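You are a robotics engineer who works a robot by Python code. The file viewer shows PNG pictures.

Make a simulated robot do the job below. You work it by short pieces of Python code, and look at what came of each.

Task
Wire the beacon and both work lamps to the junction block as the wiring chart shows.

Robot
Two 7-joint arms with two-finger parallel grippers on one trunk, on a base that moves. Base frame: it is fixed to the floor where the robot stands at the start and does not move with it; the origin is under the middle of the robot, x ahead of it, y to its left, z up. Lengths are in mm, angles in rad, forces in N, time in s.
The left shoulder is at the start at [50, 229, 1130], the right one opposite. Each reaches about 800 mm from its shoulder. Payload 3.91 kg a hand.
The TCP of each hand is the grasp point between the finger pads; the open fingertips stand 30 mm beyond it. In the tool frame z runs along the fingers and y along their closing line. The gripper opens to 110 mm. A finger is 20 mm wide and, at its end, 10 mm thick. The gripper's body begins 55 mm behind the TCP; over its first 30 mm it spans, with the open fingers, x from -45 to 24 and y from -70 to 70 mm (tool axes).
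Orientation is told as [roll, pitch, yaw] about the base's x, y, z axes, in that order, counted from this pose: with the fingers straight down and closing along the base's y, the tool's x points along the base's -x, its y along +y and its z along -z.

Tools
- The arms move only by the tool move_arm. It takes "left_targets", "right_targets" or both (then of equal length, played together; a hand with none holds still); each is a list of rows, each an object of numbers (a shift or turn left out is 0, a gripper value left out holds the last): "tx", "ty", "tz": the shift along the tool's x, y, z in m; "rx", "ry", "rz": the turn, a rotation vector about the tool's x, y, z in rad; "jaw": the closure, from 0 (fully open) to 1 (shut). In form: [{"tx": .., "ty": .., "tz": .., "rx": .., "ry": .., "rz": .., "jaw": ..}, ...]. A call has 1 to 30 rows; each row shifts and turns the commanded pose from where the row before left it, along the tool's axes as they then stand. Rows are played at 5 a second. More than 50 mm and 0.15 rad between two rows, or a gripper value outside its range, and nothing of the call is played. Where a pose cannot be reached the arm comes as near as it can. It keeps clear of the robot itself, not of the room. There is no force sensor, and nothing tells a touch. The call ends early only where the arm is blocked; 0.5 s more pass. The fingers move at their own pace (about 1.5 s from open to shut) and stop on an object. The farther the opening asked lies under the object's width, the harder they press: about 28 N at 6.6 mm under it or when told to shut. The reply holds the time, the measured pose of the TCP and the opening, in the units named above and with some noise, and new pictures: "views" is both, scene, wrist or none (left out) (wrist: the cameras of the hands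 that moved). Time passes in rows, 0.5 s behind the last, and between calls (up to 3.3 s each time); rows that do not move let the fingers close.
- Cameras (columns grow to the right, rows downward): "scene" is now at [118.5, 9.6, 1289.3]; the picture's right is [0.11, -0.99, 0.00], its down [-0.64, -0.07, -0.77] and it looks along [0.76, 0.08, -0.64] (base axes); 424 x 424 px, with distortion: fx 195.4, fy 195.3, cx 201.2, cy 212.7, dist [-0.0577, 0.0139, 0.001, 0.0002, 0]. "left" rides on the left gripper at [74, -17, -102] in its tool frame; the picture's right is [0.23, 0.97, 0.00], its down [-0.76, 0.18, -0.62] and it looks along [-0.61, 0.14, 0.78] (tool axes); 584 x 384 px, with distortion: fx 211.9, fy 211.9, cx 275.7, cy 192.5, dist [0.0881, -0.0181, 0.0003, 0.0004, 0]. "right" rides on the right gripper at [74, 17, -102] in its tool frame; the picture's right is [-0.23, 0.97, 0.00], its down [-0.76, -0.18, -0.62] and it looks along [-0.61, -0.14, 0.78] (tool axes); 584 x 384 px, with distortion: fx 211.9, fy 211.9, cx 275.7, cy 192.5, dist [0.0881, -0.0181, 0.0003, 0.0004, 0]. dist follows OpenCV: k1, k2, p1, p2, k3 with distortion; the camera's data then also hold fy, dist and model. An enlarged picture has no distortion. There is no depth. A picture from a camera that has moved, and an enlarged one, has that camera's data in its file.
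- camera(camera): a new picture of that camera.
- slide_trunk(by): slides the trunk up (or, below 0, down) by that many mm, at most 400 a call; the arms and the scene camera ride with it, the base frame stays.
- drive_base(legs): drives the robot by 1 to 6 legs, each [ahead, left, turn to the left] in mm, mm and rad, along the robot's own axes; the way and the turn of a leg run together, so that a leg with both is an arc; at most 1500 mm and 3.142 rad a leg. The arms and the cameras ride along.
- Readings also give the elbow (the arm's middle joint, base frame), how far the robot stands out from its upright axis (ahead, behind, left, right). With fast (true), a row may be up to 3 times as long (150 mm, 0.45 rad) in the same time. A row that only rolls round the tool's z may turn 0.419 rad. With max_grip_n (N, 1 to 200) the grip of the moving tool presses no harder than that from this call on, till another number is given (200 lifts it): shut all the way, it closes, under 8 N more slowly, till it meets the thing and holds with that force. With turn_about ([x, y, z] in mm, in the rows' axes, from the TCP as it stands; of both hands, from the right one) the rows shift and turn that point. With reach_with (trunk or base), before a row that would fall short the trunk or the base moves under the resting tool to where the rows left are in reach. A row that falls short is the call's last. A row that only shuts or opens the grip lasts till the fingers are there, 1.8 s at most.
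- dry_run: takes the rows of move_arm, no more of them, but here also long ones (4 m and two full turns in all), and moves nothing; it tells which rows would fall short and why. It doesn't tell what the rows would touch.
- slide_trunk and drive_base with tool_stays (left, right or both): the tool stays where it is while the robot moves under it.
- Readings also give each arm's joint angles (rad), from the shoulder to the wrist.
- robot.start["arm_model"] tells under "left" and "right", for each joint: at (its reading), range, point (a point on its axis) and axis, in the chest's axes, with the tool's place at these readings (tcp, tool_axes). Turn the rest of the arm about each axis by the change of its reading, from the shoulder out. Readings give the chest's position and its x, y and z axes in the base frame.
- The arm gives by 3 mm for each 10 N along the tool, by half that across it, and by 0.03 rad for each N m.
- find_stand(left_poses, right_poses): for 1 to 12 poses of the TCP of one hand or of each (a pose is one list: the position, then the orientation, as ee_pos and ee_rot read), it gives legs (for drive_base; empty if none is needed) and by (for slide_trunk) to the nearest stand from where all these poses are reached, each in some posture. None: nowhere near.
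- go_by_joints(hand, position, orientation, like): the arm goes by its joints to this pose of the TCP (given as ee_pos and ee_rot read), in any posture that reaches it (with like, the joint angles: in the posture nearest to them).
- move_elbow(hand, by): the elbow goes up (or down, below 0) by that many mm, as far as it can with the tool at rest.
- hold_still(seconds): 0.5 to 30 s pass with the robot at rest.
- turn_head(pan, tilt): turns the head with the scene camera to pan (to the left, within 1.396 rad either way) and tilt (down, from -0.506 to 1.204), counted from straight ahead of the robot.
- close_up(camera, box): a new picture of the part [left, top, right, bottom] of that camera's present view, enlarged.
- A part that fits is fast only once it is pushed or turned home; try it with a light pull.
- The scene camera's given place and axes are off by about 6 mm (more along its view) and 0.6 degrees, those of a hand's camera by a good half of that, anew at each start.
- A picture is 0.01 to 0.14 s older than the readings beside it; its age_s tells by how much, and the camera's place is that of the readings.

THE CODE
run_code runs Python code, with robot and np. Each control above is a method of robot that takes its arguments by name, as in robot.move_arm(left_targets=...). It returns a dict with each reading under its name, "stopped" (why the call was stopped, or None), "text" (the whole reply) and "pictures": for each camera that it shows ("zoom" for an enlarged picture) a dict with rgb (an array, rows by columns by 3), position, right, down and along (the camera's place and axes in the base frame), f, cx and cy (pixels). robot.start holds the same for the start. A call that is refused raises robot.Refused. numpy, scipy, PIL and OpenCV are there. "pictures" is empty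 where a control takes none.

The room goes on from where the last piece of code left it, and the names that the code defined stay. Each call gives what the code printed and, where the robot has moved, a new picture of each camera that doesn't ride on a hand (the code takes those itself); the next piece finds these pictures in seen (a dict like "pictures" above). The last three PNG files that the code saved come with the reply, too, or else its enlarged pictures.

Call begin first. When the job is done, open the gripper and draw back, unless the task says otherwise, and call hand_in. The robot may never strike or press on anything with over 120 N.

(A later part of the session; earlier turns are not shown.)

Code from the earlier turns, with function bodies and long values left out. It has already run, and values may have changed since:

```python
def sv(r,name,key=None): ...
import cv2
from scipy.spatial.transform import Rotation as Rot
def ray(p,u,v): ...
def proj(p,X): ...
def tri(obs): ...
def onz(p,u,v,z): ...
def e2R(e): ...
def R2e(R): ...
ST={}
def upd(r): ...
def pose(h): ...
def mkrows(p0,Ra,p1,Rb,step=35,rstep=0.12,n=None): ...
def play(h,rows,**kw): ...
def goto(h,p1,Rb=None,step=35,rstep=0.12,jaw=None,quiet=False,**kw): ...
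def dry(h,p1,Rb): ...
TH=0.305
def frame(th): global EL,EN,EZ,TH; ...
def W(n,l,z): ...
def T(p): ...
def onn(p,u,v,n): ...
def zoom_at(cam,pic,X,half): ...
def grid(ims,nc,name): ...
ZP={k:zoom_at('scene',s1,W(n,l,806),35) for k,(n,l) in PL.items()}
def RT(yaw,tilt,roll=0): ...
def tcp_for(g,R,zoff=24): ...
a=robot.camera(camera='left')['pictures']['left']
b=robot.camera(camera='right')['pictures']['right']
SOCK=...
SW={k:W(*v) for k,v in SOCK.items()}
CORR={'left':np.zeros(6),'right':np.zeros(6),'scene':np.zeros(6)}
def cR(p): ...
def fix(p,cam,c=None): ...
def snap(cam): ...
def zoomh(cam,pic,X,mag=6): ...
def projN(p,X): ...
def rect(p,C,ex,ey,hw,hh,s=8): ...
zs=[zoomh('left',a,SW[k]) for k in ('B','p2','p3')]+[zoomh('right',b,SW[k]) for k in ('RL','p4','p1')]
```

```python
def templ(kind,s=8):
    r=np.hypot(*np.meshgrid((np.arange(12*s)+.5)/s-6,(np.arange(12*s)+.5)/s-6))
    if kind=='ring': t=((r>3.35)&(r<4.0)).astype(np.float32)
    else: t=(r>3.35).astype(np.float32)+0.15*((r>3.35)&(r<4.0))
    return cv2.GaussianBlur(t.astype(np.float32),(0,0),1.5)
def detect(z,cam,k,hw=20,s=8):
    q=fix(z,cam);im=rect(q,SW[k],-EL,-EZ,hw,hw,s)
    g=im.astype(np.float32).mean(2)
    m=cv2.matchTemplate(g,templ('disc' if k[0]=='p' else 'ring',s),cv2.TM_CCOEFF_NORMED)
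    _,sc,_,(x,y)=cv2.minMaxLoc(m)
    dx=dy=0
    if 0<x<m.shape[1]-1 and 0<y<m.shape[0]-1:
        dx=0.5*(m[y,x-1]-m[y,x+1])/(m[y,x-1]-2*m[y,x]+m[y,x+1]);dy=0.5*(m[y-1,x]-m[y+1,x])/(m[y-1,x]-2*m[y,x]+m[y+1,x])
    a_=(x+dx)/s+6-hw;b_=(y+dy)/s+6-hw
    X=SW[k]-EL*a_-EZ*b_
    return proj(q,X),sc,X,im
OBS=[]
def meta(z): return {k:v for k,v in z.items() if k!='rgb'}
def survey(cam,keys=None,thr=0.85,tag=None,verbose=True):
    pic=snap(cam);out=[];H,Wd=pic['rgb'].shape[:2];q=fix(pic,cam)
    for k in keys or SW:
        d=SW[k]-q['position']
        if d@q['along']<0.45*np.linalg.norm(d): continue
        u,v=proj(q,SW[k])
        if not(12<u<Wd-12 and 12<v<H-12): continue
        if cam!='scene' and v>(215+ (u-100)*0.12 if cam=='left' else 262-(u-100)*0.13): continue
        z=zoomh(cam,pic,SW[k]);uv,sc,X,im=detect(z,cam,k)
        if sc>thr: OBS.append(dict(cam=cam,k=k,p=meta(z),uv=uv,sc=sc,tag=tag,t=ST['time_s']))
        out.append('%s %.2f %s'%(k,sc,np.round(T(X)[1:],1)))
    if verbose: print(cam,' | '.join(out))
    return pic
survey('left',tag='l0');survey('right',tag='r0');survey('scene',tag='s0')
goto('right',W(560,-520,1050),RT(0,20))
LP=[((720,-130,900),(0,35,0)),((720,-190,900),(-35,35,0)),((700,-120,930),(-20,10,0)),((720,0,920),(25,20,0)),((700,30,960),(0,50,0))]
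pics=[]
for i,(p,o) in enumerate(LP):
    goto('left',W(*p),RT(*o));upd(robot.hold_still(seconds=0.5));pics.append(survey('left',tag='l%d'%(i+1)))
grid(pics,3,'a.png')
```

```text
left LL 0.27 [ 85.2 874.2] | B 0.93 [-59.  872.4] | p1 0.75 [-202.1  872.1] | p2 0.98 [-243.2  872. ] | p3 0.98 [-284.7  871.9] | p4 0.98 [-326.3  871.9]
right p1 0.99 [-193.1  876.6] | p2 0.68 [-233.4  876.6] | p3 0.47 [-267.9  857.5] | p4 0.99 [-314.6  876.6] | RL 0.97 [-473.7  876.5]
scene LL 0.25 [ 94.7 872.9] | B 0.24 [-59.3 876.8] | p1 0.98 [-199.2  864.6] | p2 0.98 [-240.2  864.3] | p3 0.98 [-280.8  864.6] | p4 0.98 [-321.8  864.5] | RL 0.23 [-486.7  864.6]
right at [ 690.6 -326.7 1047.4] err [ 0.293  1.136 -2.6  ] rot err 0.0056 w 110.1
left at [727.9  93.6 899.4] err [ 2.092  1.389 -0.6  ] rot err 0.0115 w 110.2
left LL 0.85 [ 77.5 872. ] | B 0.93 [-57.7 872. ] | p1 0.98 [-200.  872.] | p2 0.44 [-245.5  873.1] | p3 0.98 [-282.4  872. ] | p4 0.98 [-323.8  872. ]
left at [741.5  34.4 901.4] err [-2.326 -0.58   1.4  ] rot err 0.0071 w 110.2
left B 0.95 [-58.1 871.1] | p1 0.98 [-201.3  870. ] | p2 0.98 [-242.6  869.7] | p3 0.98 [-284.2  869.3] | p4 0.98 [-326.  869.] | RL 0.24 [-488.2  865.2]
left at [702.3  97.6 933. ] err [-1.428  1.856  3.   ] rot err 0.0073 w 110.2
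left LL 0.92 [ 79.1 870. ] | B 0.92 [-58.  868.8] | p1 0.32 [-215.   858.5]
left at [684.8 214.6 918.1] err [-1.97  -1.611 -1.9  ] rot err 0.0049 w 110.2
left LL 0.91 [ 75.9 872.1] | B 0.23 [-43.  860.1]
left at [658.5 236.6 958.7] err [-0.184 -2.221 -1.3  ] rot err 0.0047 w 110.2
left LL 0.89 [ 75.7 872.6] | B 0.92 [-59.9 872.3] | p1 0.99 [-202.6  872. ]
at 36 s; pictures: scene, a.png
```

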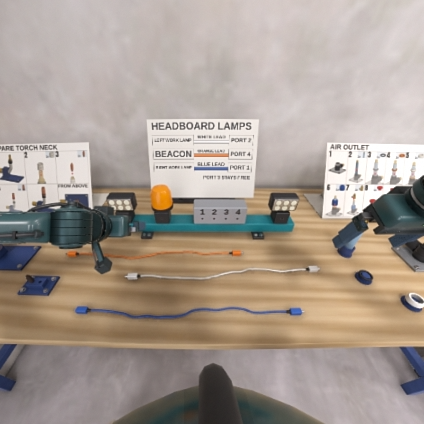

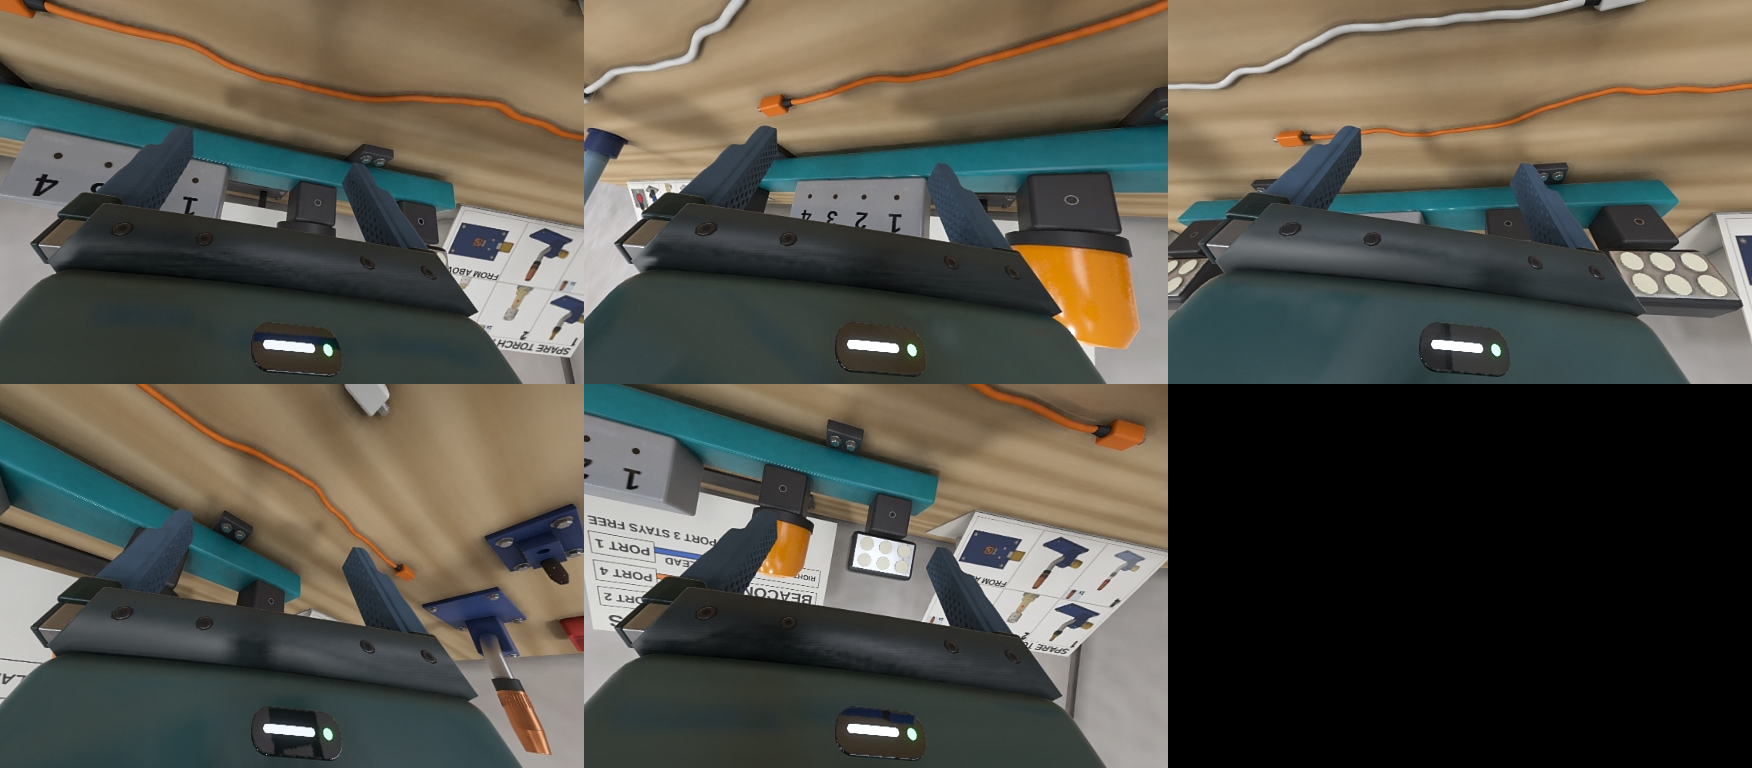

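```python
def RTr(yaw,tilt,spin=0): return RT(yaw,tilt)@Rot.from_rotvec([0,0,np.radians(spin)]).as_matrix()
pics=[]
for i,(p,o) in enumerate([((730,-150,960),(0,45,35)),((730,-230,960),(-10,45,-35)),((750,-250,910),(0,35,0))]):
    goto('left',W(*p),RTr(*o));upd(robot.hold_still(seconds=0.5));pics.append(survey('left',tag='l%d'%(i+6)))
goto('left',W(620,-100,1000),RT(0,25))
goto('left',W(560,120,1050),RT(0,20))
goto('right',W(640,-400,1000),RT(0,30))
for i,(p,o) in enumerate([((720,-270,900),(0,35,0)),((720,-220,900),(35,35,0)),((720,-280,920),(20,20,0)),((720,-390,920),(-25,25,0)),((700,-420,960),(0,50,0)),((730,-260,960),(0,45,-35)),((730,-170,960),(10,45,35)),((750,-150,910),(0,35,0))]):
    goto('right',W(*p),RTr(*o));upd(robot.hold_still(seconds=0.5));pics.append(survey('right',tag='r%d'%(i+1)))
goto('right',W(620,-300,1000),RT(0,25))
grid(pics,3,'a.png')
```

```text
left at [744.4  76.7 962.2] err [3.048 0.563 2.2  ] rot err 0.0089 w 110.2
left B 0.92 [-58.  870.9] | p1 0.98 [-201.1  870.2] | p2 0.98 [-242.3  870. ] | p3 0.39 [-295.   857.9] | p4 0.46 [-309.2  866.3] | RL 0.92 [-488.2  868.7]
left at [763.6  -0.7 961.6] err [-1.776 -0.529  1.6  ] rot err 0.0041 w 110.2
left B 0.26 [-49.1 855.5] | p1 0.98 [-198.9  870.5] | p2 0.98 [-239.6  870.3] | p3 0.98 [-280.6  870.1] | p4 0.98 [-321.8  870. ]
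left at [790.  -13.2 907.8] err [-0.459  0.042 -2.2  ] rot err 0.0053 w 110.2
left LL 0.91 [ 79.1 871.8] | B 0.93 [-55.5 871.5] | p1 0.98 [-197.6  871.1] | p2 0.98 [-238.8  871.1] | p3 0.98 [-280.1  871. ] | p4 0.88 [-321.6  870.9]
left at [ 620.5   90.6 1001.8] err [-0.914 -0.197  1.8  ] rot err 0.0096 w 110.2
left at [ 499.4  285.7 1049.8] err [ 1.281  3.074 -0.2  ] rot err 0.0046 w 110.2
right at [ 732.7 -188.1 1005.7] err [2.121 1.251 5.7  ] rot err 0.0044 w 110.1
right at [765.9 -41.  897.5] err [-1.949  0.328 -2.5  ] rot err 0.0071 w 110.1
right B 0.94 [-55.6 877.1] | p1 0.99 [-195.6  877.2] | p2 0.99 [-236.   877.2] | p3 0.99 [-276.6  877.3] | p4 0.99 [-317.3  877.3] | RL 0.97 [-477.2  877.4]
right at [751.8   6.3 900.4] err [-1.034 -0.065  0.4  ] rot err 0.0053 w 110.1
right LL 0.22 [ 71.9 871.4] | B 0.95 [-50.3 877.6] | p1 0.99 [-191.3  877.4] | p2 0.99 [-232.1  877.3] | p3 0.35 [-272.6  853. ] | p4 0.99 [-314.2  877.2]
right at [773.6 -51.7 920.8] err [ 2.748 -0.834  0.8  ] rot err 0.0049 w 110.1
right LL 0.91 [ 79.9 876.5] | B 0.21 [-56.7 859.2] | p1 0.99 [-192.6  875.3] | p2 0.99 [-232.9  875.2] | p3 0.99 [-273.5  875. ] | p4 0.99 [-314.2  874.8] | RL 0.96 [-473.9  874.1]
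right at [ 803.3 -153.3  920.3] err [-0.584  2.489  0.3  ] rot err 0.0050 w 110.1
right p2 0.99 [-237.2  876. ] | p3 0.99 [-277.5  875.7] | p4 0.43 [-335.   867.1] | RL 0.96 [-477.   874.7]
right at [ 791.5 -191.9  960. ] err [-2.316 -1.49   0.   ] rot err 0.0066 w 110.1
right p1 0.99 [-193.3  875.3] | p2 0.99 [-233.6  875.2] | p3 0.99 [-274.1  875.1] | p4 0.99 [-314.7  875.1] | RL 0.97 [-473.7  874.8]
right at [774.2 -29.5 958.9] err [-0.185 -0.714 -1.1  ] rot err 0.0071 w 110.1
right LL 0.92 [ 81.1 875.6] | B 0.23 [-53.  859.4] | p1 0.99 [-192.4  874.8] | p2 0.99 [-233.1  874.6] | p3 0.98 [-273.9  874.5] | p4 0.99 [-315.   874.4] | RL 0.95 [-476.4  873.9]
right at [746.8  57.2 962.5] err [-0.558  0.14   2.5  ] rot err 0.0020 w 110.1
right B 0.94 [-58.8 878.6] | p1 0.99 [-199.6  877.7] | p2 0.99 [-240.3  877.5] | p3 0.42 [-281.3  877.3] | p4 0.50 [-328.5  858.6] | RL 0.27 [-490.9  879.9]
right at [759.8  82.  910.6] err [-0.629 -0.143  0.6  ] rot err 0.0112 w 110.1
right LL 0.84 [ 76.6 876.9] | B 0.26 [-50.7 861.3] | p1 0.99 [-197.5  876. ] | p2 0.36 [-236.3  869.8] | p3 0.40 [-269.4  873.3] | p4 0.99 [-320.4  875.6]
right at [ 683.4 -101.1  996.9] err [ 1.927 -1.128 -3.1  ] rot err 0.0024 w 110.1
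at 68 s; pictures: scene, a.png
```

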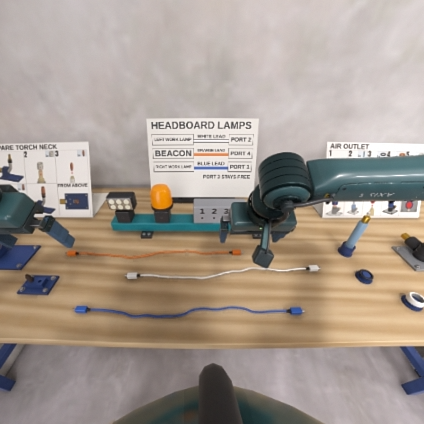

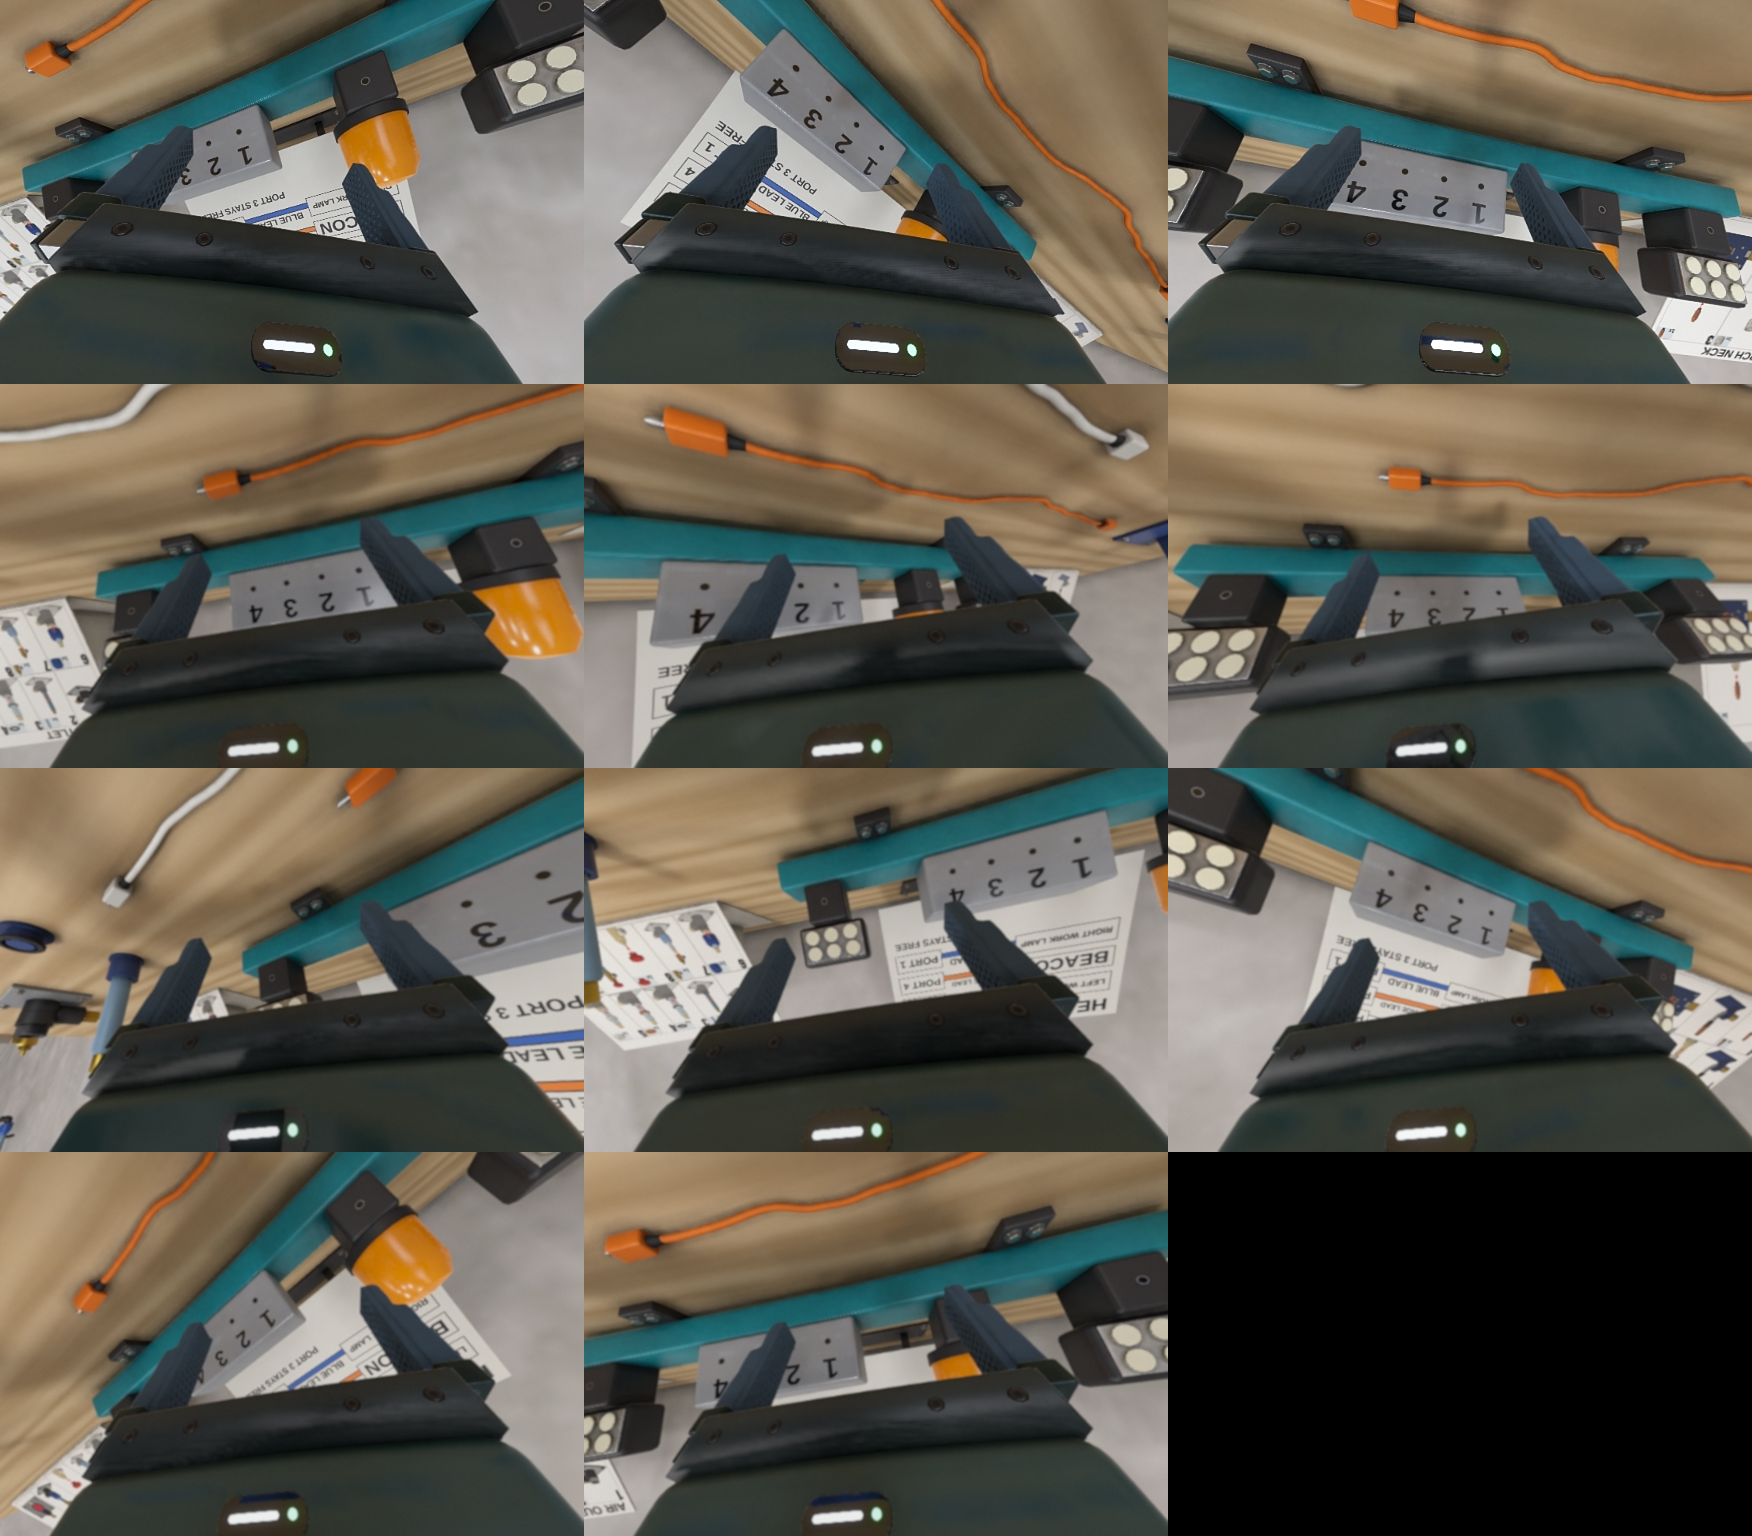

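```python
from scipy.optimize import least_squares
KEYS=list(SW)
def bundle(cams=('left','right'),verbose=True,obs=None):
    ob=[o for o in (obs or OBS) if o['cam'] in cams and o['sc']>0.89]
    def unpack(x):
        return {c:x[6*i:6*i+6] for i,c in enumerate(cams)},{k:x[6*len(cams)+3*i:6*len(cams)+3*i+3] for i,k in enumerate(KEYS)}
    def res(x,prior=True):
        C,S=unpack(x);out=[]
        for o in ob:
            q=fix(o['p'],o['cam'],C[o['cam']]);d=(S[o['k']]-q['position'])@q['along']
            out+=list((proj(q,S[o['k']])-o['uv'])*d/q['f'])
        if prior:
            for c in cams: out+=list(C[c][:3]/4*0.3)+list(C[c][3:]/0.007*0.3)
            for k in KEYS: out+=list((S[k]-SW[k])*0.001)
        return np.array(out)
    x0=np.concatenate([CORR[c] for c in cams]+[SW[k] for k in KEYS])
    sol=least_squares(res,x0,x_scale=np.concatenate([[1,1,1,.003,.003,.003]]*len(cams)+[[1,1,1]]*7),loss='soft_l1',f_scale=0.5)
    C,S=unpack(sol.x);r=res(sol.x,False).reshape(-1,2)
    if verbose:
        print('rms',np.sqrt((r**2).mean()),len(ob))
        for c in cams: print(c,C[c][:3],np.degrees(C[c][3:]))
        for k in KEYS: print(k,T(S[k]))
        tags=sorted(set(o['tag'] for o in ob))
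        for t in tags:
            rr=r[[o['tag']==t for o in ob]];print(t,len(rr),rr.mean(0).round(2),rr.std(0).round(2))
    return C,S
_=bundle(('left',));_=bundle(('right',));C,S=bundle()
```

```text
rms 0.41144533796837623 32
left [ 0.78  -0.957 -1.492] [-0.593 -0.056  0.339]
LL [835.035  76.209 875.62 ]
B [833.842 -58.319 875.014]
p1 [ 833.258 -198.574  873.888]
p2 [ 831.649 -238.822  874.385]
p3 [ 831.042 -278.893  874.225]
p4 [ 830.056 -318.65   874.182]
RL [ 833.527 -483.009  870.956]
l0 4 [ 0.36 -0.5 ] [0.16 0.12]
l1 4 [-0.12 -0.15] [0.25 0.09]
l2 5 [0.02 0.71] [0.16 0.13]
l3 2 [-0.1   0.29] [0.25 0.19]
l4 1 [1.43 0.35] [0. 0.]
l5 3 [-0.55  0.33] [0.23 0.04]
l6 4 [ 0.07 -0.1 ] [0.17 0.14]
l7 4 [-0.07  0.09] [0.06 0.04]
l8 5 [-0.02 -0.5 ] [0.18 0.26]
rms 0.5543172562351192 38
right [-3.259 -4.39  -2.443] [-0.146 -0.132  0.455]
LL [835.685  73.973 876.655]
B [833.996 -58.772 875.708]
p1 [ 831.467 -198.652  875.064]
p2 [ 831.567 -238.541  874.66 ]
p3 [ 830.594 -278.75   874.705]
p4 [ 828.717 -318.436  874.855]
RL [ 826.764 -473.551  874.308]
r0 3 [-0.51 -0.99] [0.35 0.17]
r1 6 [ 0.37 -0.17] [0.14 0.11]
r2 4 [-0.98 -0.08] [0.08 0.08]
r3 6 [-0.32 -0.08] [0.17 0.15]
r4 3 [-0.14 -0.72] [0.07 0.05]
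r5 5 [0.4  0.68] [0.29 0.2 ]
r6 6 [0.17 0.12] [0.19 0.1 ]
r7 3 [-0.02  0.24] [0.16 0.12]
r8 2 [0.58 1.75] [0.23 0.11]
rms 0.5139589941913426 70
left [ 1.509 -0.452 -1.424] [-0.589 -0.225  0.374]
right [-3.394 -4.471 -2.44 ] [-0.166 -0.065  0.407]
LL [836.336  76.37  875.769]
B [834.18  -58.445 875.487]
p1 [ 831.988 -198.377  874.831]
p2 [ 831.198 -238.566  874.898]
p3 [ 830.482 -278.627  874.782]
p4 [ 829.16  -318.253  874.773]
RL [ 826.755 -473.285  874.443]
l0 4 [ 0.49 -0.45] [0.3  0.12]
l1 4 [-0.24 -0.13] [0.16 0.05]
l2 5 [-0.05  0.64] [0.15 0.07]
l3 2 [0.03 0.5 ] [0.18 0.08]
l4 1 [0.86 0.45] [0. 0.]
l5 3 [-0.84  0.48] [0.34 0.15]
l6 4 [ 0.08 -0.14] [0.07 0.16]
l7 4 [-0.01  0.01] [0.17 0.09]
l8 5 [ 0.08 -0.58] [0.19 0.28]
r0 3 [-0.64 -0.89] [0.51 0.24]
r1 6 [ 0.29 -0.16] [0.09 0.13]
r2 4 [-1.05 -0.13] [0.08 0.12]
r3 6 [-0.38 -0.1 ] [0.19 0.15]
r4 3 [-0.13 -0.59] [0.06 0.08]
r5 5 [0.36 0.86] [0.27 0.12]
r6 6 [0.24 0.15] [0.21 0.05]
r7 3 [0.   0.12] [0.07 0.2 ]
r8 2 [0.84 1.61] [0.24 0.12]
at 68 s; pictures: none, as the robot has not moved
```

```python
CORR['left']=C['left'].copy();CORR['right']=C['right'].copy()
P=np.array([S[k] for k in KEYS]);d=np.linalg.svd(P[:,:2]-P[:,:2].mean(0))[2][0];d*=np.sign(d[1])
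frame(np.arctan2(-d[0],d[1]));print(TH)
for k in KEYS: SW[k]=S[k].copy();print(k,T(SW[k]))
# scene camera correction from socket sightings
s2=snap('scene')
oR=onz(fix(ZP['oR'],'scene'),643-424,213,815);print(T(oR))
V=[]
goto('right',W(735,-270,900),RT(-90,35));upd(robot.hold_still(seconds=0.5))
pic=snap('right');z=zoomh('right',pic,oR);V.append(z);pp=[pic]
goto('right',W(720,-290,900),RT(0,10));upd(robot.hold_still(seconds=0.5))
pic=snap('right');z=zoomh('right',pic,oR);V.append(z);pp.append(pic)
grid(pp+V,2,'a.png')
```

```text
0.2873806254615931
LL [834.86   91.093 875.769]
B [835.08  -43.739 875.487]
p1 [ 835.354 -183.688  874.831]
p2 [ 835.272 -223.885  874.898]
p3 [ 835.262 -263.952  874.782]
p4 [ 834.639 -303.595  874.773]
RL [ 834.965 -458.645  874.443]
[ 729.721 -295.994  815.   ]
right at [779.8 -51.4 902. ] err [-1.586 -0.802  2.   ] rot err 0.0083 w 110.1
right at [772.8 -72.8 901.5] err [0.13  1.229 1.5  ] rot err 0.0058 w 110.1
at 76 s; pictures: scene, a.png
```

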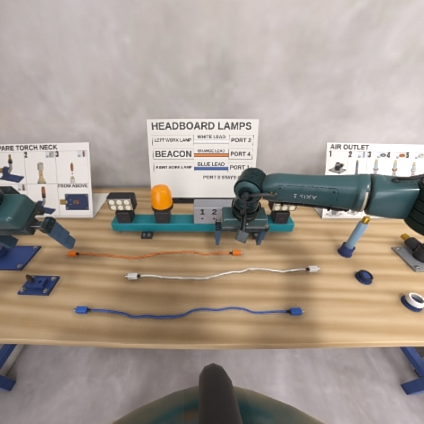

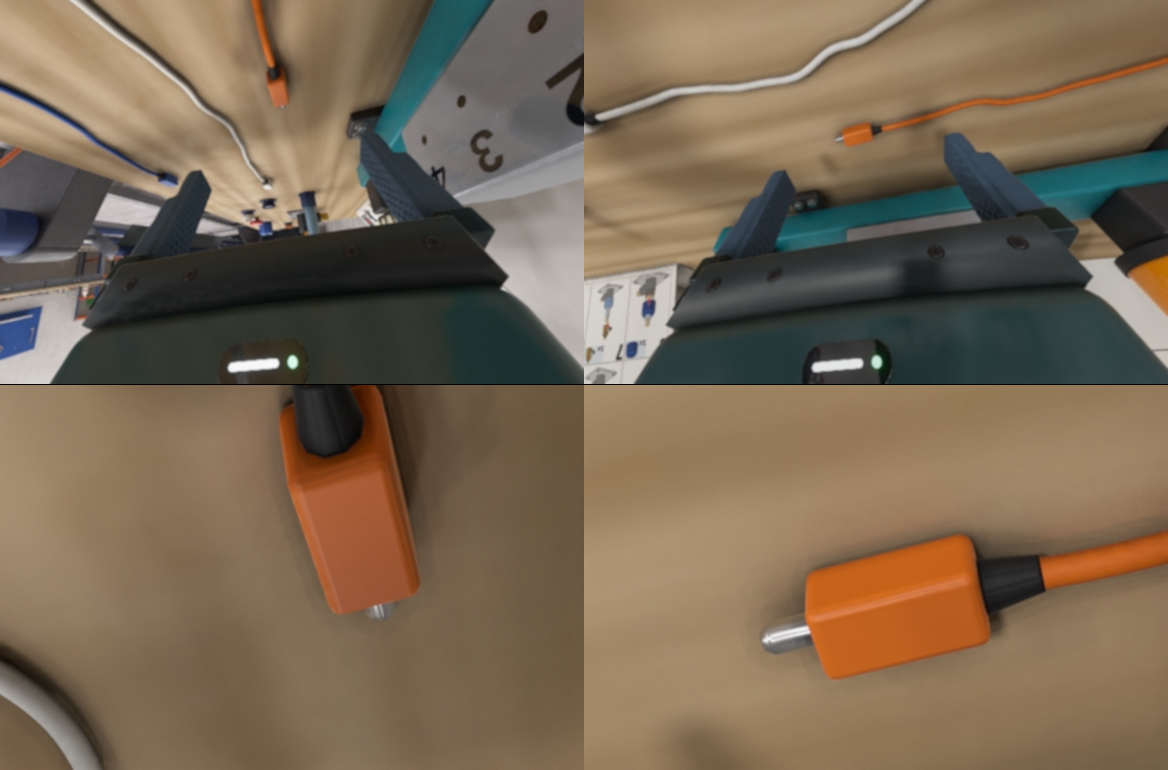

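```python
goto('right',W(740,-290,870),RT(0,35));upd(robot.hold_still(seconds=0.5))
pic=snap('right');V.append(zoomh('right',pic,oR,5))
goto('right',W(730,-295,880),RT(-45,20));upd(robot.hold_still(seconds=0.5))
pic=snap('right');V.append(zoomh('right',pic,oR,5))
def colmask(rgb,col):
    f=cv2.GaussianBlur(rgb,(0,0),0.8).astype(np.float32);R_,G_,B_=f[...,0],f[...,1],f[...,2]
    if col=='o': m=((R_-G_)/(R_+G_+B_+10)>0.17)&(R_>50)
    elif col=='b': m=((B_-R_)/(R_+G_+B_+10)>0.10)&(B_>45)
    else: m=((R_-B_)/(R_+G_+B_+10)<0.075)&(f.mean(2)>85)
    return m.astype(np.uint8)
def blob(z,cam,X,col,op=9):
    m=colmask(z['rgb'],col);m=cv2.morphologyEx(m,cv2.MORPH_OPEN,cv2.getStructuringElement(cv2.MORPH_ELLIPSE,(op,op)))
    n,lab,st,cen=cv2.connectedComponentsWithStats(m)
    uv=proj(fix(z,cam),X)
    sc=[(np.linalg.norm(cen[i]-uv)+20)/np.sqrt(st[i,4]) for i in range(1,n)]
    i=1+int(np.argmin(sc))
    c=max(cv2.findContours((lab==i).astype(np.uint8),cv2.RETR_EXTERNAL,cv2.CHAIN_APPROX_NONE)[0],key=len)[:,0,:].astype(float)
    return c
ANG=np.linspace(0,2*np.pi,72,endpoint=False);DIRS=np.c_[np.cos(ANG),np.sin(ANG)]
SG=np.array([[a,b,c] for a in(-1,1) for b in(-1,1) for c in(-1,1)],float)
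_sp=np.random.default_rng(0).normal(size=(400,3));_sp/=np.linalg.norm(_sp,axis=1)[:,None]
def boxpts(c,Rm,dim,r):
    pts=np.sign(_sp)*(np.array(dim)/2-r)+r*_sp
    return c+pts@Rm.T
def support(q,pts):
    u,v=projN(q,pts);return (np.c_[u,v]@DIRS.T).max(0)
def cont_support(c,shape):
    d=c@DIRS.T;i=d.argmax(0);pt=c[i]
    ok=(pt[:,0]>2)&(pt[:,1]>2)&(pt[:,0]<shape[1]-3)&(pt[:,1]<shape[0]-3)
    return d.max(0)+0.5,ok
def Rplug(yaw,pitch=0,roll=0): return Rot.from_euler('xyz',[roll,pitch,yaw]).as_matrix()
cs=[blob(z,'right',oR,'o') for z in V]
sup=[cont_support(c,z['rgb'].shape) for c,z in zip(cs,V)]
def res(x):
    out=[]
    for j,(z,(s,ok)) in enumerate(zip(V,sup)):
        q=fix(z,'right');d=(x[:3]-q['position'])@q['along']
        off=x[10+2*j:12+2*j]
        out+=list((((support(q,boxpts(x[:3],Rplug(*x[3:6]),x[6:9],x[9]))-s)*d/q['f'])+DIRS@off)[ok])+list(off*0.4)
    return np.array(out)
x0=np.r_[oR,TH-np.pi/2,0,0,28,14,14,2,np.zeros(2*len(V))]
sol=least_squares(res,x0,loss='soft_l1',f_scale=0.15);x=sol.x
print(T(x[:3]),np.degrees(x[3]-TH),np.degrees(x[4:6]),x[6:10],x[10:],np.sqrt((sol.fun**2).mean()))
ims=[]
for z,c in zip(V,cs):
    im=z['rgb'].copy();cv2.polylines(im,[c.astype(np.int32)],True,(0,255,0),1)
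    u,v=projN(fix(z,'right'),boxpts(x[:3],Rplug(*x[3:6]),x[6:9],x[9]));cv2.polylines(im,[cv2.convexHull(np.c_[u,v].astype(np.int32))],True,(0,0,255),1);ims.append(im)
grid(ims,2,'a.png')
```

```text
right at [792.8 -67.9 870.7] err [0.95 0.46 0.7 ] rot err 0.0089 w 110.1
right at [783.9 -75.9 876.8] err [ 0.222  0.09  -3.2  ] rot err 0.0065 w 110.1
[ 739.866 -294.682  806.39 ] 88.44927975225562 [ 3.998 51.675] [29.02   8.229 17.906  3.425] [-0.249  1.371 -0.005  1.71   0.205 -0.034  0.135  1.5  ] 0.5604672116630859
at 80 s; pictures: scene, a.png
```

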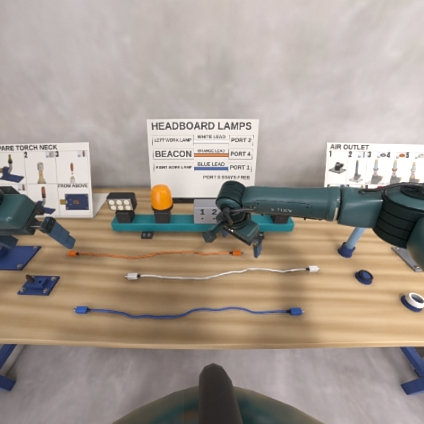

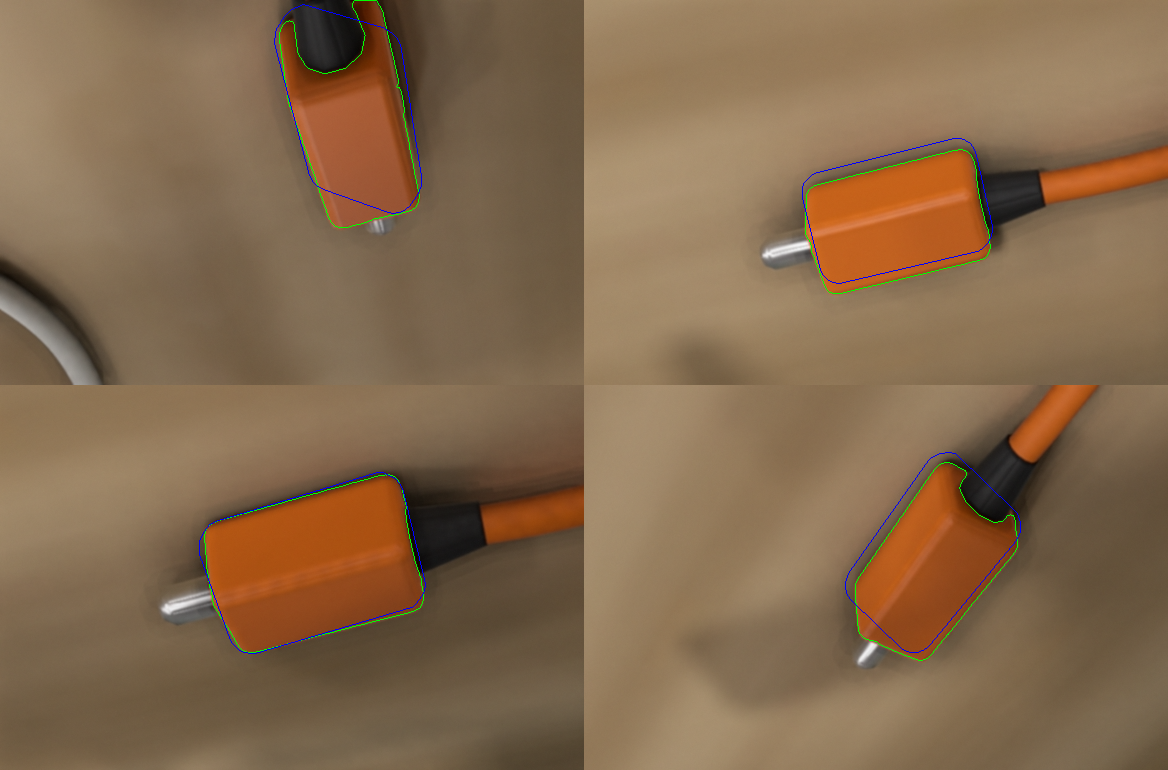

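```python
X0,e=tri([(fix(z,'right'),*((c.max(0)+c.min(0))/2)) for z,c in zip(V[1:],cs[1:])]);print(T(X0),e)
def res(x):
    out=[]
    for j,(z,(s,ok)) in enumerate(zip(V,sup)):
        q=fix(z,'right');d=(x[:3]-q['position'])@q['along']
        off=x[8+2*j:10+2*j]
        out+=list((((support(q,boxpts(x[:3],Rplug(x[3]),x[4:7],x[7]))-s)*d/q['f'])+DIRS@off)[ok])+list(off*0.4)
    return np.array(out)
x0=np.r_[X0,TH-np.pi/2,28,14,14,2,np.zeros(2*len(V))]
sol=least_squares(res,x0,x_scale=np.r_[1,1,1,.03,1,1,1,1,np.ones(8)]);sol=least_squares(res,sol.x,loss='soft_l1',f_scale=0.15);x=sol.x
print(T(x[:3]),np.degrees(x[3]-TH),x[4:8],x[8:],np.sqrt((sol.fun**2).mean()))
ims=[]
for z,c in zip(V,cs):
    im=z['rgb'].copy();cv2.polylines(im,[c.astype(np.int32)],True,(0,255,0),1)
    u,v=projN(fix(z,'right'),boxpts(x[:3],Rplug(x[3]),x[4:7],x[7]));cv2.polylines(im,[cv2.convexHull(np.c_[u,v].astype(np.int32))],True,(0,0,255),1);ims.append(im)
grid(ims,2,'a.png')
Rp=Rplug(x[3])
for z,uv in [(V[1],(762-584,256)),(V[1],(1042-584,189)),(V[2],(161,608-384)),(V[2],(484,523-384))]:
    o,d=ray(fix(z,'right'),*uv);nrm=np.cross(Rp[:,0],np.cross(d,Rp[:,0]));t=((x[:3]-o)@nrm)/(d@nrm);print(Rp.T@(o+d*t-x[:3]))
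```

```text
[ 742.016 -295.298  804.751] [0.41, 0.61, 0.43]
[ 740.295 -295.145  806.8  ] -89.07136405410452 [28.249 14.149 14.235  2.317] [-0.42   0.194  0.254  0.91   0.483 -0.676  0.184  0.687] 0.19449190673232247
[23.194  0.919  0.596]
[-24.003   0.993   0.644]
[22.462 -0.205 -0.248]
[-24.538  -0.113  -0.137]
at 80 s; pictures: a.png
```

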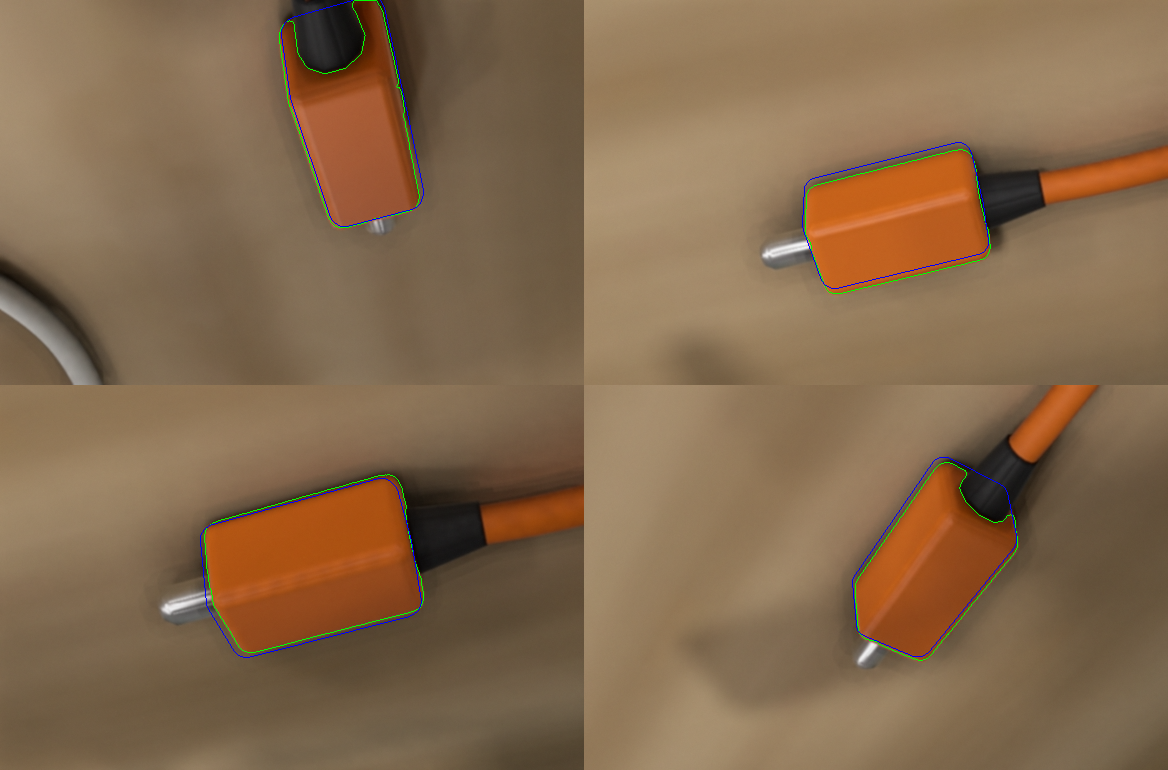

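```python
DIM=np.array([28.2,14.15,14.15]);RAD=2.2;PIN=23.0
TILT=35
def Rgrip(yawW): return e2R([0,-np.radians(TILT),yawW])
def pick_pose(c,yawW,dz=0):
    f=np.array([np.cos(yawW),np.sin(yawW),0]);p=np.array(c,float)-f*15.5;p[2]=832.3+dz
    return p,Rgrip(yawW)
def fine(h,p,R,tol=0.4,rtol=0.004,it=3,quiet=False):
    for i in range(it):
        q,Rq=pose(h)
        if np.linalg.norm(q-p)<tol and np.linalg.norm(Rot.from_matrix(Rq.T@R).as_rotvec())<rtol: break
        goto(h,p,R,step=12,quiet=True)
    q,Rq=pose(h)
    if not quiet: print(h,'fine err',T(q-p),np.degrees(T(Rot.from_matrix(Rq@R.T).as_rotvec())).round(2),'w',ST[h+'_gripper_width'])
def jaw(h,w,**kw):
    r=upd(robot.move_arm(**{h+'_targets':[dict(jaw=float(np.clip(1-w/110,0,1)))]},**kw));print(h,'width',ST[h+'_gripper_width']);return r
def wire(z,cam,c,Rm,im=None,col=(0,255,0)):
    q=fix(z,cam);im=z['rgb'].copy() if im is None else im
    u,v=projN(q,boxpts(c,Rm,DIM,RAD));cv2.polylines(im,[cv2.convexHull(np.c_[u,v].astype(np.int32))],True,col,1)
    pts=np.vstack([c+Rm[:,0]*(PIN-2.5)+2.5*_sp,c+Rm[:,0]*14+2.5*(_sp-np.outer(_sp@Rm[:,0],Rm[:,0]))])
    u,v=projN(q,pts);cv2.polylines(im,[cv2.convexHull(np.c_[u,v].astype(np.int32))],True,(255,0,255),1)
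    return im
plug=x[:3].copy();pyaw=x[3]
p,R=pick_pose(plug,pyaw,45)
goto('right',p,R);jaw('right',36)
p,R=pick_pose(plug,pyaw,20);goto('right',p,R,step=15);fine('right',p,R)
pic=snap('right');z=zoomh('right',pic,plug,4)
s=snap('scene');zs=zoom_at('scene',s,plug+[0,0,30],35)
grid([pic,wire(z,'right',plug,Rplug(pyaw)),zs],3,'a.png')
```

```text
right at [788.9 -61.5 879. ] err [-0.058 -3.08   1.7  ] rot err 0.0038 w 110.1
right width 36.5
right at [788.4 -55.4 851.5] err [-0.558  3.02  -0.8  ] rot err 0.0052 w 36.5
right fine err [ 0.525 -0.135 -0.3  ] [ 0.11  0.05 -0.08] w 36.5
at 86 s; pictures: scene, a.png
```

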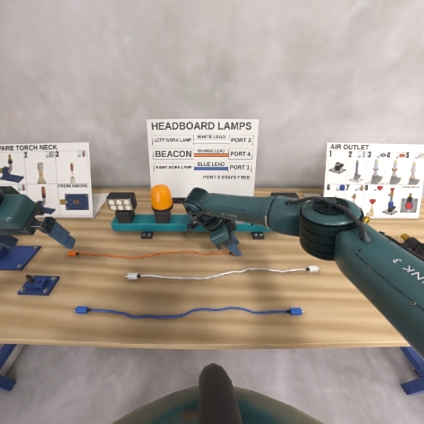

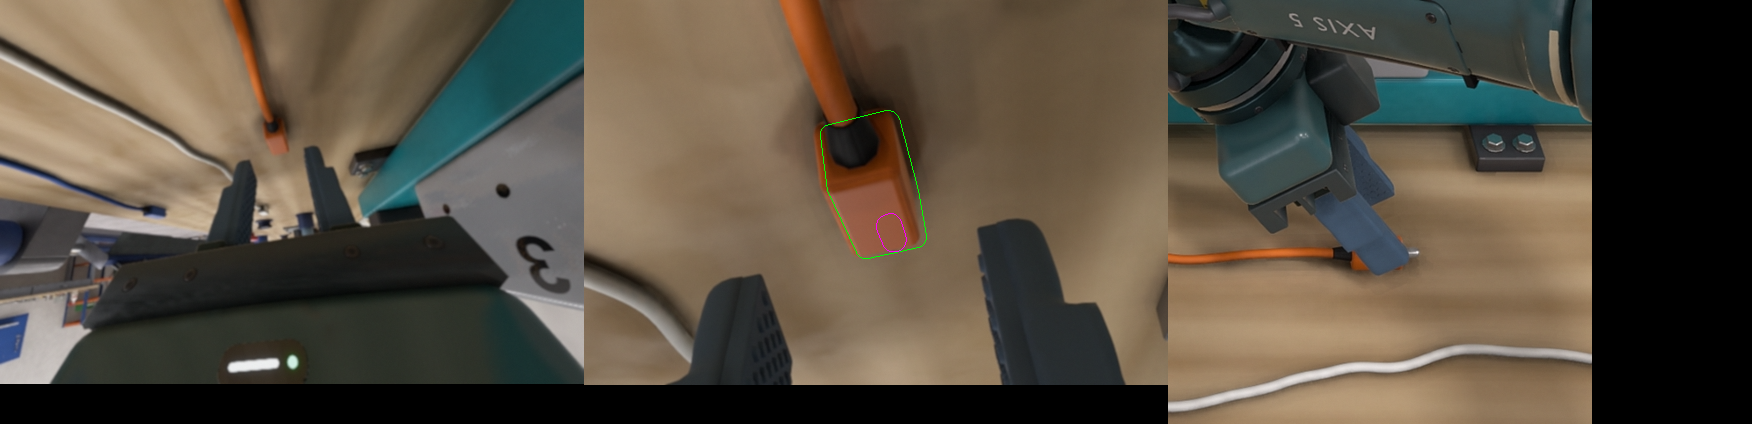

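```python
def fingers(z,cam,h,im=None):
    q=fix(z,cam);im=z['rgb'].copy() if im is None else im
    p,R=pose(h);w=ST[h+'_gripper_width']
    for sg in(-1,1):
        pts=np.array([[10,sg*w/2,0],[10,sg*w/2,30],[-10,sg*w/2,30],[-10,sg*w/2,0]])@R.T+p
        u,v=projN(q,pts);cv2.polylines(im,[np.c_[u,v].astype(np.int32)],False,(255,255,0),1)
    return im
im1=fingers(z,'right','right')
p,R=pick_pose(plug,pyaw,6);goto('right',p,R,step=5);fine('right',p,R)
pic=snap('right');z=zoomh('right',pic,plug+[0,0,4],4.5)
s=snap('scene');zs=zoom_at('scene',s,plug+[0,0,10],30)
grid([im1,fingers(z,'right','right',wire(z,'right',plug,Rplug(pyaw))),zs],3,'a.png')
```

```text
right at [789.3 -58.9 838.2] err [ 0.342 -0.48  -0.1  ] rot err 0.0029 w 36.5
right fine err [-0.085 -0.788  1.8  ] [-0.01  0.09  0.  ] w 36.5
at 88 s; pictures: scene, a.png
```

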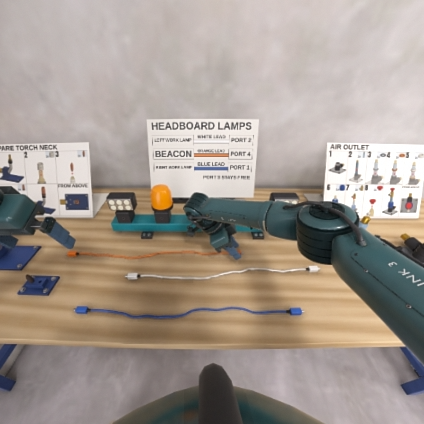

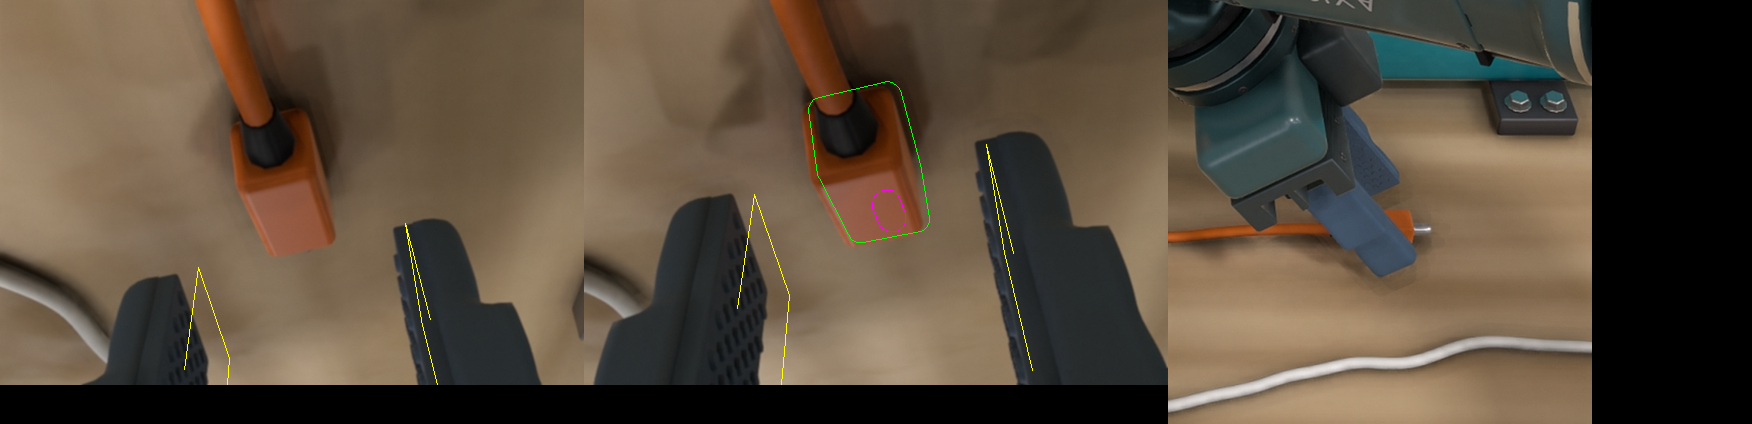

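```python
def shift(h,d,n=1,extra=0,**kw):
    p,R=pose(h);t=R.T@np.array(d,float)/1000/n
    return play(h,[dict(tx=float(t[0]),ty=float(t[1]),tz=float(t[2])) for i in range(n)]+[dict(tx=0.0) for i in range(extra)],**kw)
box=None
def track():
    u,v=proj(fix(pic,'right'),plug+[0,0,-5])
    z=robot.close_up(camera='right',box=[u-73,v-48,u+73,v+48])['pictures']['zoom']
    c=blob(z,'right',plug,'o');s,ok=cont_support(c,z['rgb'].shape);q=fix(z,'right')
    f=lambda x:(support(q,boxpts(plug+x[0]*q['right']+x[1]*q['down'],Rplug(pyaw),DIM,RAD))-s)[ok]
    return least_squares(f,[0,0],loss='soft_l1').x
shift('right',W(0,0,10),2)
cmd=T(pose('right')[0]);print('start',cmd,track())
for d in [None,None,(0,0,0),(0,0,0),(0,0,1),(0,0,1),(0,0,-1),(0,0,-1),None,(1,0,0),(1,0,0),(-1,0,0),(-1,0,0),(0,1,0),(0,1,0),(0,-1,0),(0,-1,0),None]:
    if d is None: upd(robot.hold_still(seconds=1))
    else: shift('right',W(*d));cmd=cmd+d
    print(d,'meas-cmd',(T(pose('right')[0])-cmd).round(2),ST['right_ee_rot'],'cam',track().round(2),ST['chest position'],ST['time_s'])
```

```text
start [ 741.276 -279.156  848.7  ] [-0.185  0.045]
None meas-cmd [-0.06 -0.19 -0.5 ] [-0.001, -0.609, -1.267] cam [-0.56  0.21] [236.3, -132.6, 1130.5] 89.9
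None meas-cmd [-0.06 -0.19 -0.4 ] [-0.001, -0.609, -1.267] cam [-0.52  0.11] [236.3, -132.6, 1130.5] 90.9
(0, 0, 0) meas-cmd [-0.06 -0.19 -0.4 ] [-0.002, -0.611, -1.268] cam [-0.52  0.14] [236.3, -132.6, 1130.5] 91.2
(0, 0, 0) meas-cmd [-0.06 -0.19 -0.4 ] [-0.002, -0.609, -1.268] cam [-0.54  0.19] [236.3, -132.6, 1130.5] 91.5
(0, 0, 1) meas-cmd [-0.85 -1.83  0.8 ] [-0.002, -0.609, -1.268] cam [ 0.03 -0.37] [236.3, -132.6, 1130.5] 92.0
(0, 0, 1) meas-cmd [-1.11 -0.92 -0.9 ] [-0.002, -0.609, -1.268] cam [0.29 0.48] [236.3, -132.6, 1130.5] 92.5
(0, 0, -1) meas-cmd [-0.6  -0.97 -0.2 ] [-0.002, -0.612, -1.267] cam [-0.45 -0.88] [236.3, -132.6, 1130.5] 93.1
(0, 0, -1) meas-cmd [-0.24 -1.18 -0.1 ] [-0.002, -0.612, -1.267] cam [ 0.29 -0.11] [236.3, -132.6, 1130.5] 93.6
None meas-cmd [-0.19 -0.99  0.  ] [-0.001, -0.609, -1.268] cam [0.31 0.07] [236.3, -132.6, 1130.5] 94.6
(1, 0, 0) meas-cmd [ 0.34 -2.17 -1.  ] [-0.001, -0.61, -1.266] cam [-0.15 -1.48] [236.3, -132.6, 1130.5] 95.3
(1, 0, 0) meas-cmd [-1.85 -1.61 -0.7 ] [-0.001, -0.61, -1.266] cam [-0.1  -0.79] [236.3, -132.6, 1130.5] 95.7
(-1, 0, 0) meas-cmd [ 0.4  -1.25  0.1 ] [-0.001, -0.61, -1.266] cam [-0.62 -1.12] [236.3, -132.6, 1130.5] 96.1
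(-1, 0, 0) meas-cmd [-1.86 -1.01 -0.2 ] [-0.001, -0.61, -1.265] cam [0.16 0.58] [236.3, -132.6, 1130.5] 96.7
(0, 1, 0) meas-cmd [-1.73 -2.26 -0.1 ] [-0.001, -0.61, -1.265] cam [0.28 0.55] [236.3, -132.6, 1130.5] 97.1
(0, 1, 0) meas-cmd [-1.   -0.45  0.3 ] [-0.001, -0.61, -1.265] cam [ 0.02 -0.36] [236.3, -132.6, 1130.5] 97.5
(0, -1, 0) meas-cmd [-1.14 -0.98 -0.3 ] [-0.001, -0.61, -1.265] cam [ 0.26 -0.2 ] [236.3, -132.6, 1130.5] 98.0
(0, -1, 0) meas-cmd [-0.66 -1.89 -1.5 ] [-0.002, -0.61, -1.269] cam [-0.5  -0.96] [236.3, -132.6, 1130.5] 98.5
None meas-cmd [-0.76 -1.86 -1.6 ] [-0.002, -0.61, -1.269] cam [-0.41 -0.76] [236.3, -132.6, 1130.5] 99.5
at 100 s; pictures: scene, 293_zoom.png, 295_zoom.png, 297_zoom.png
```

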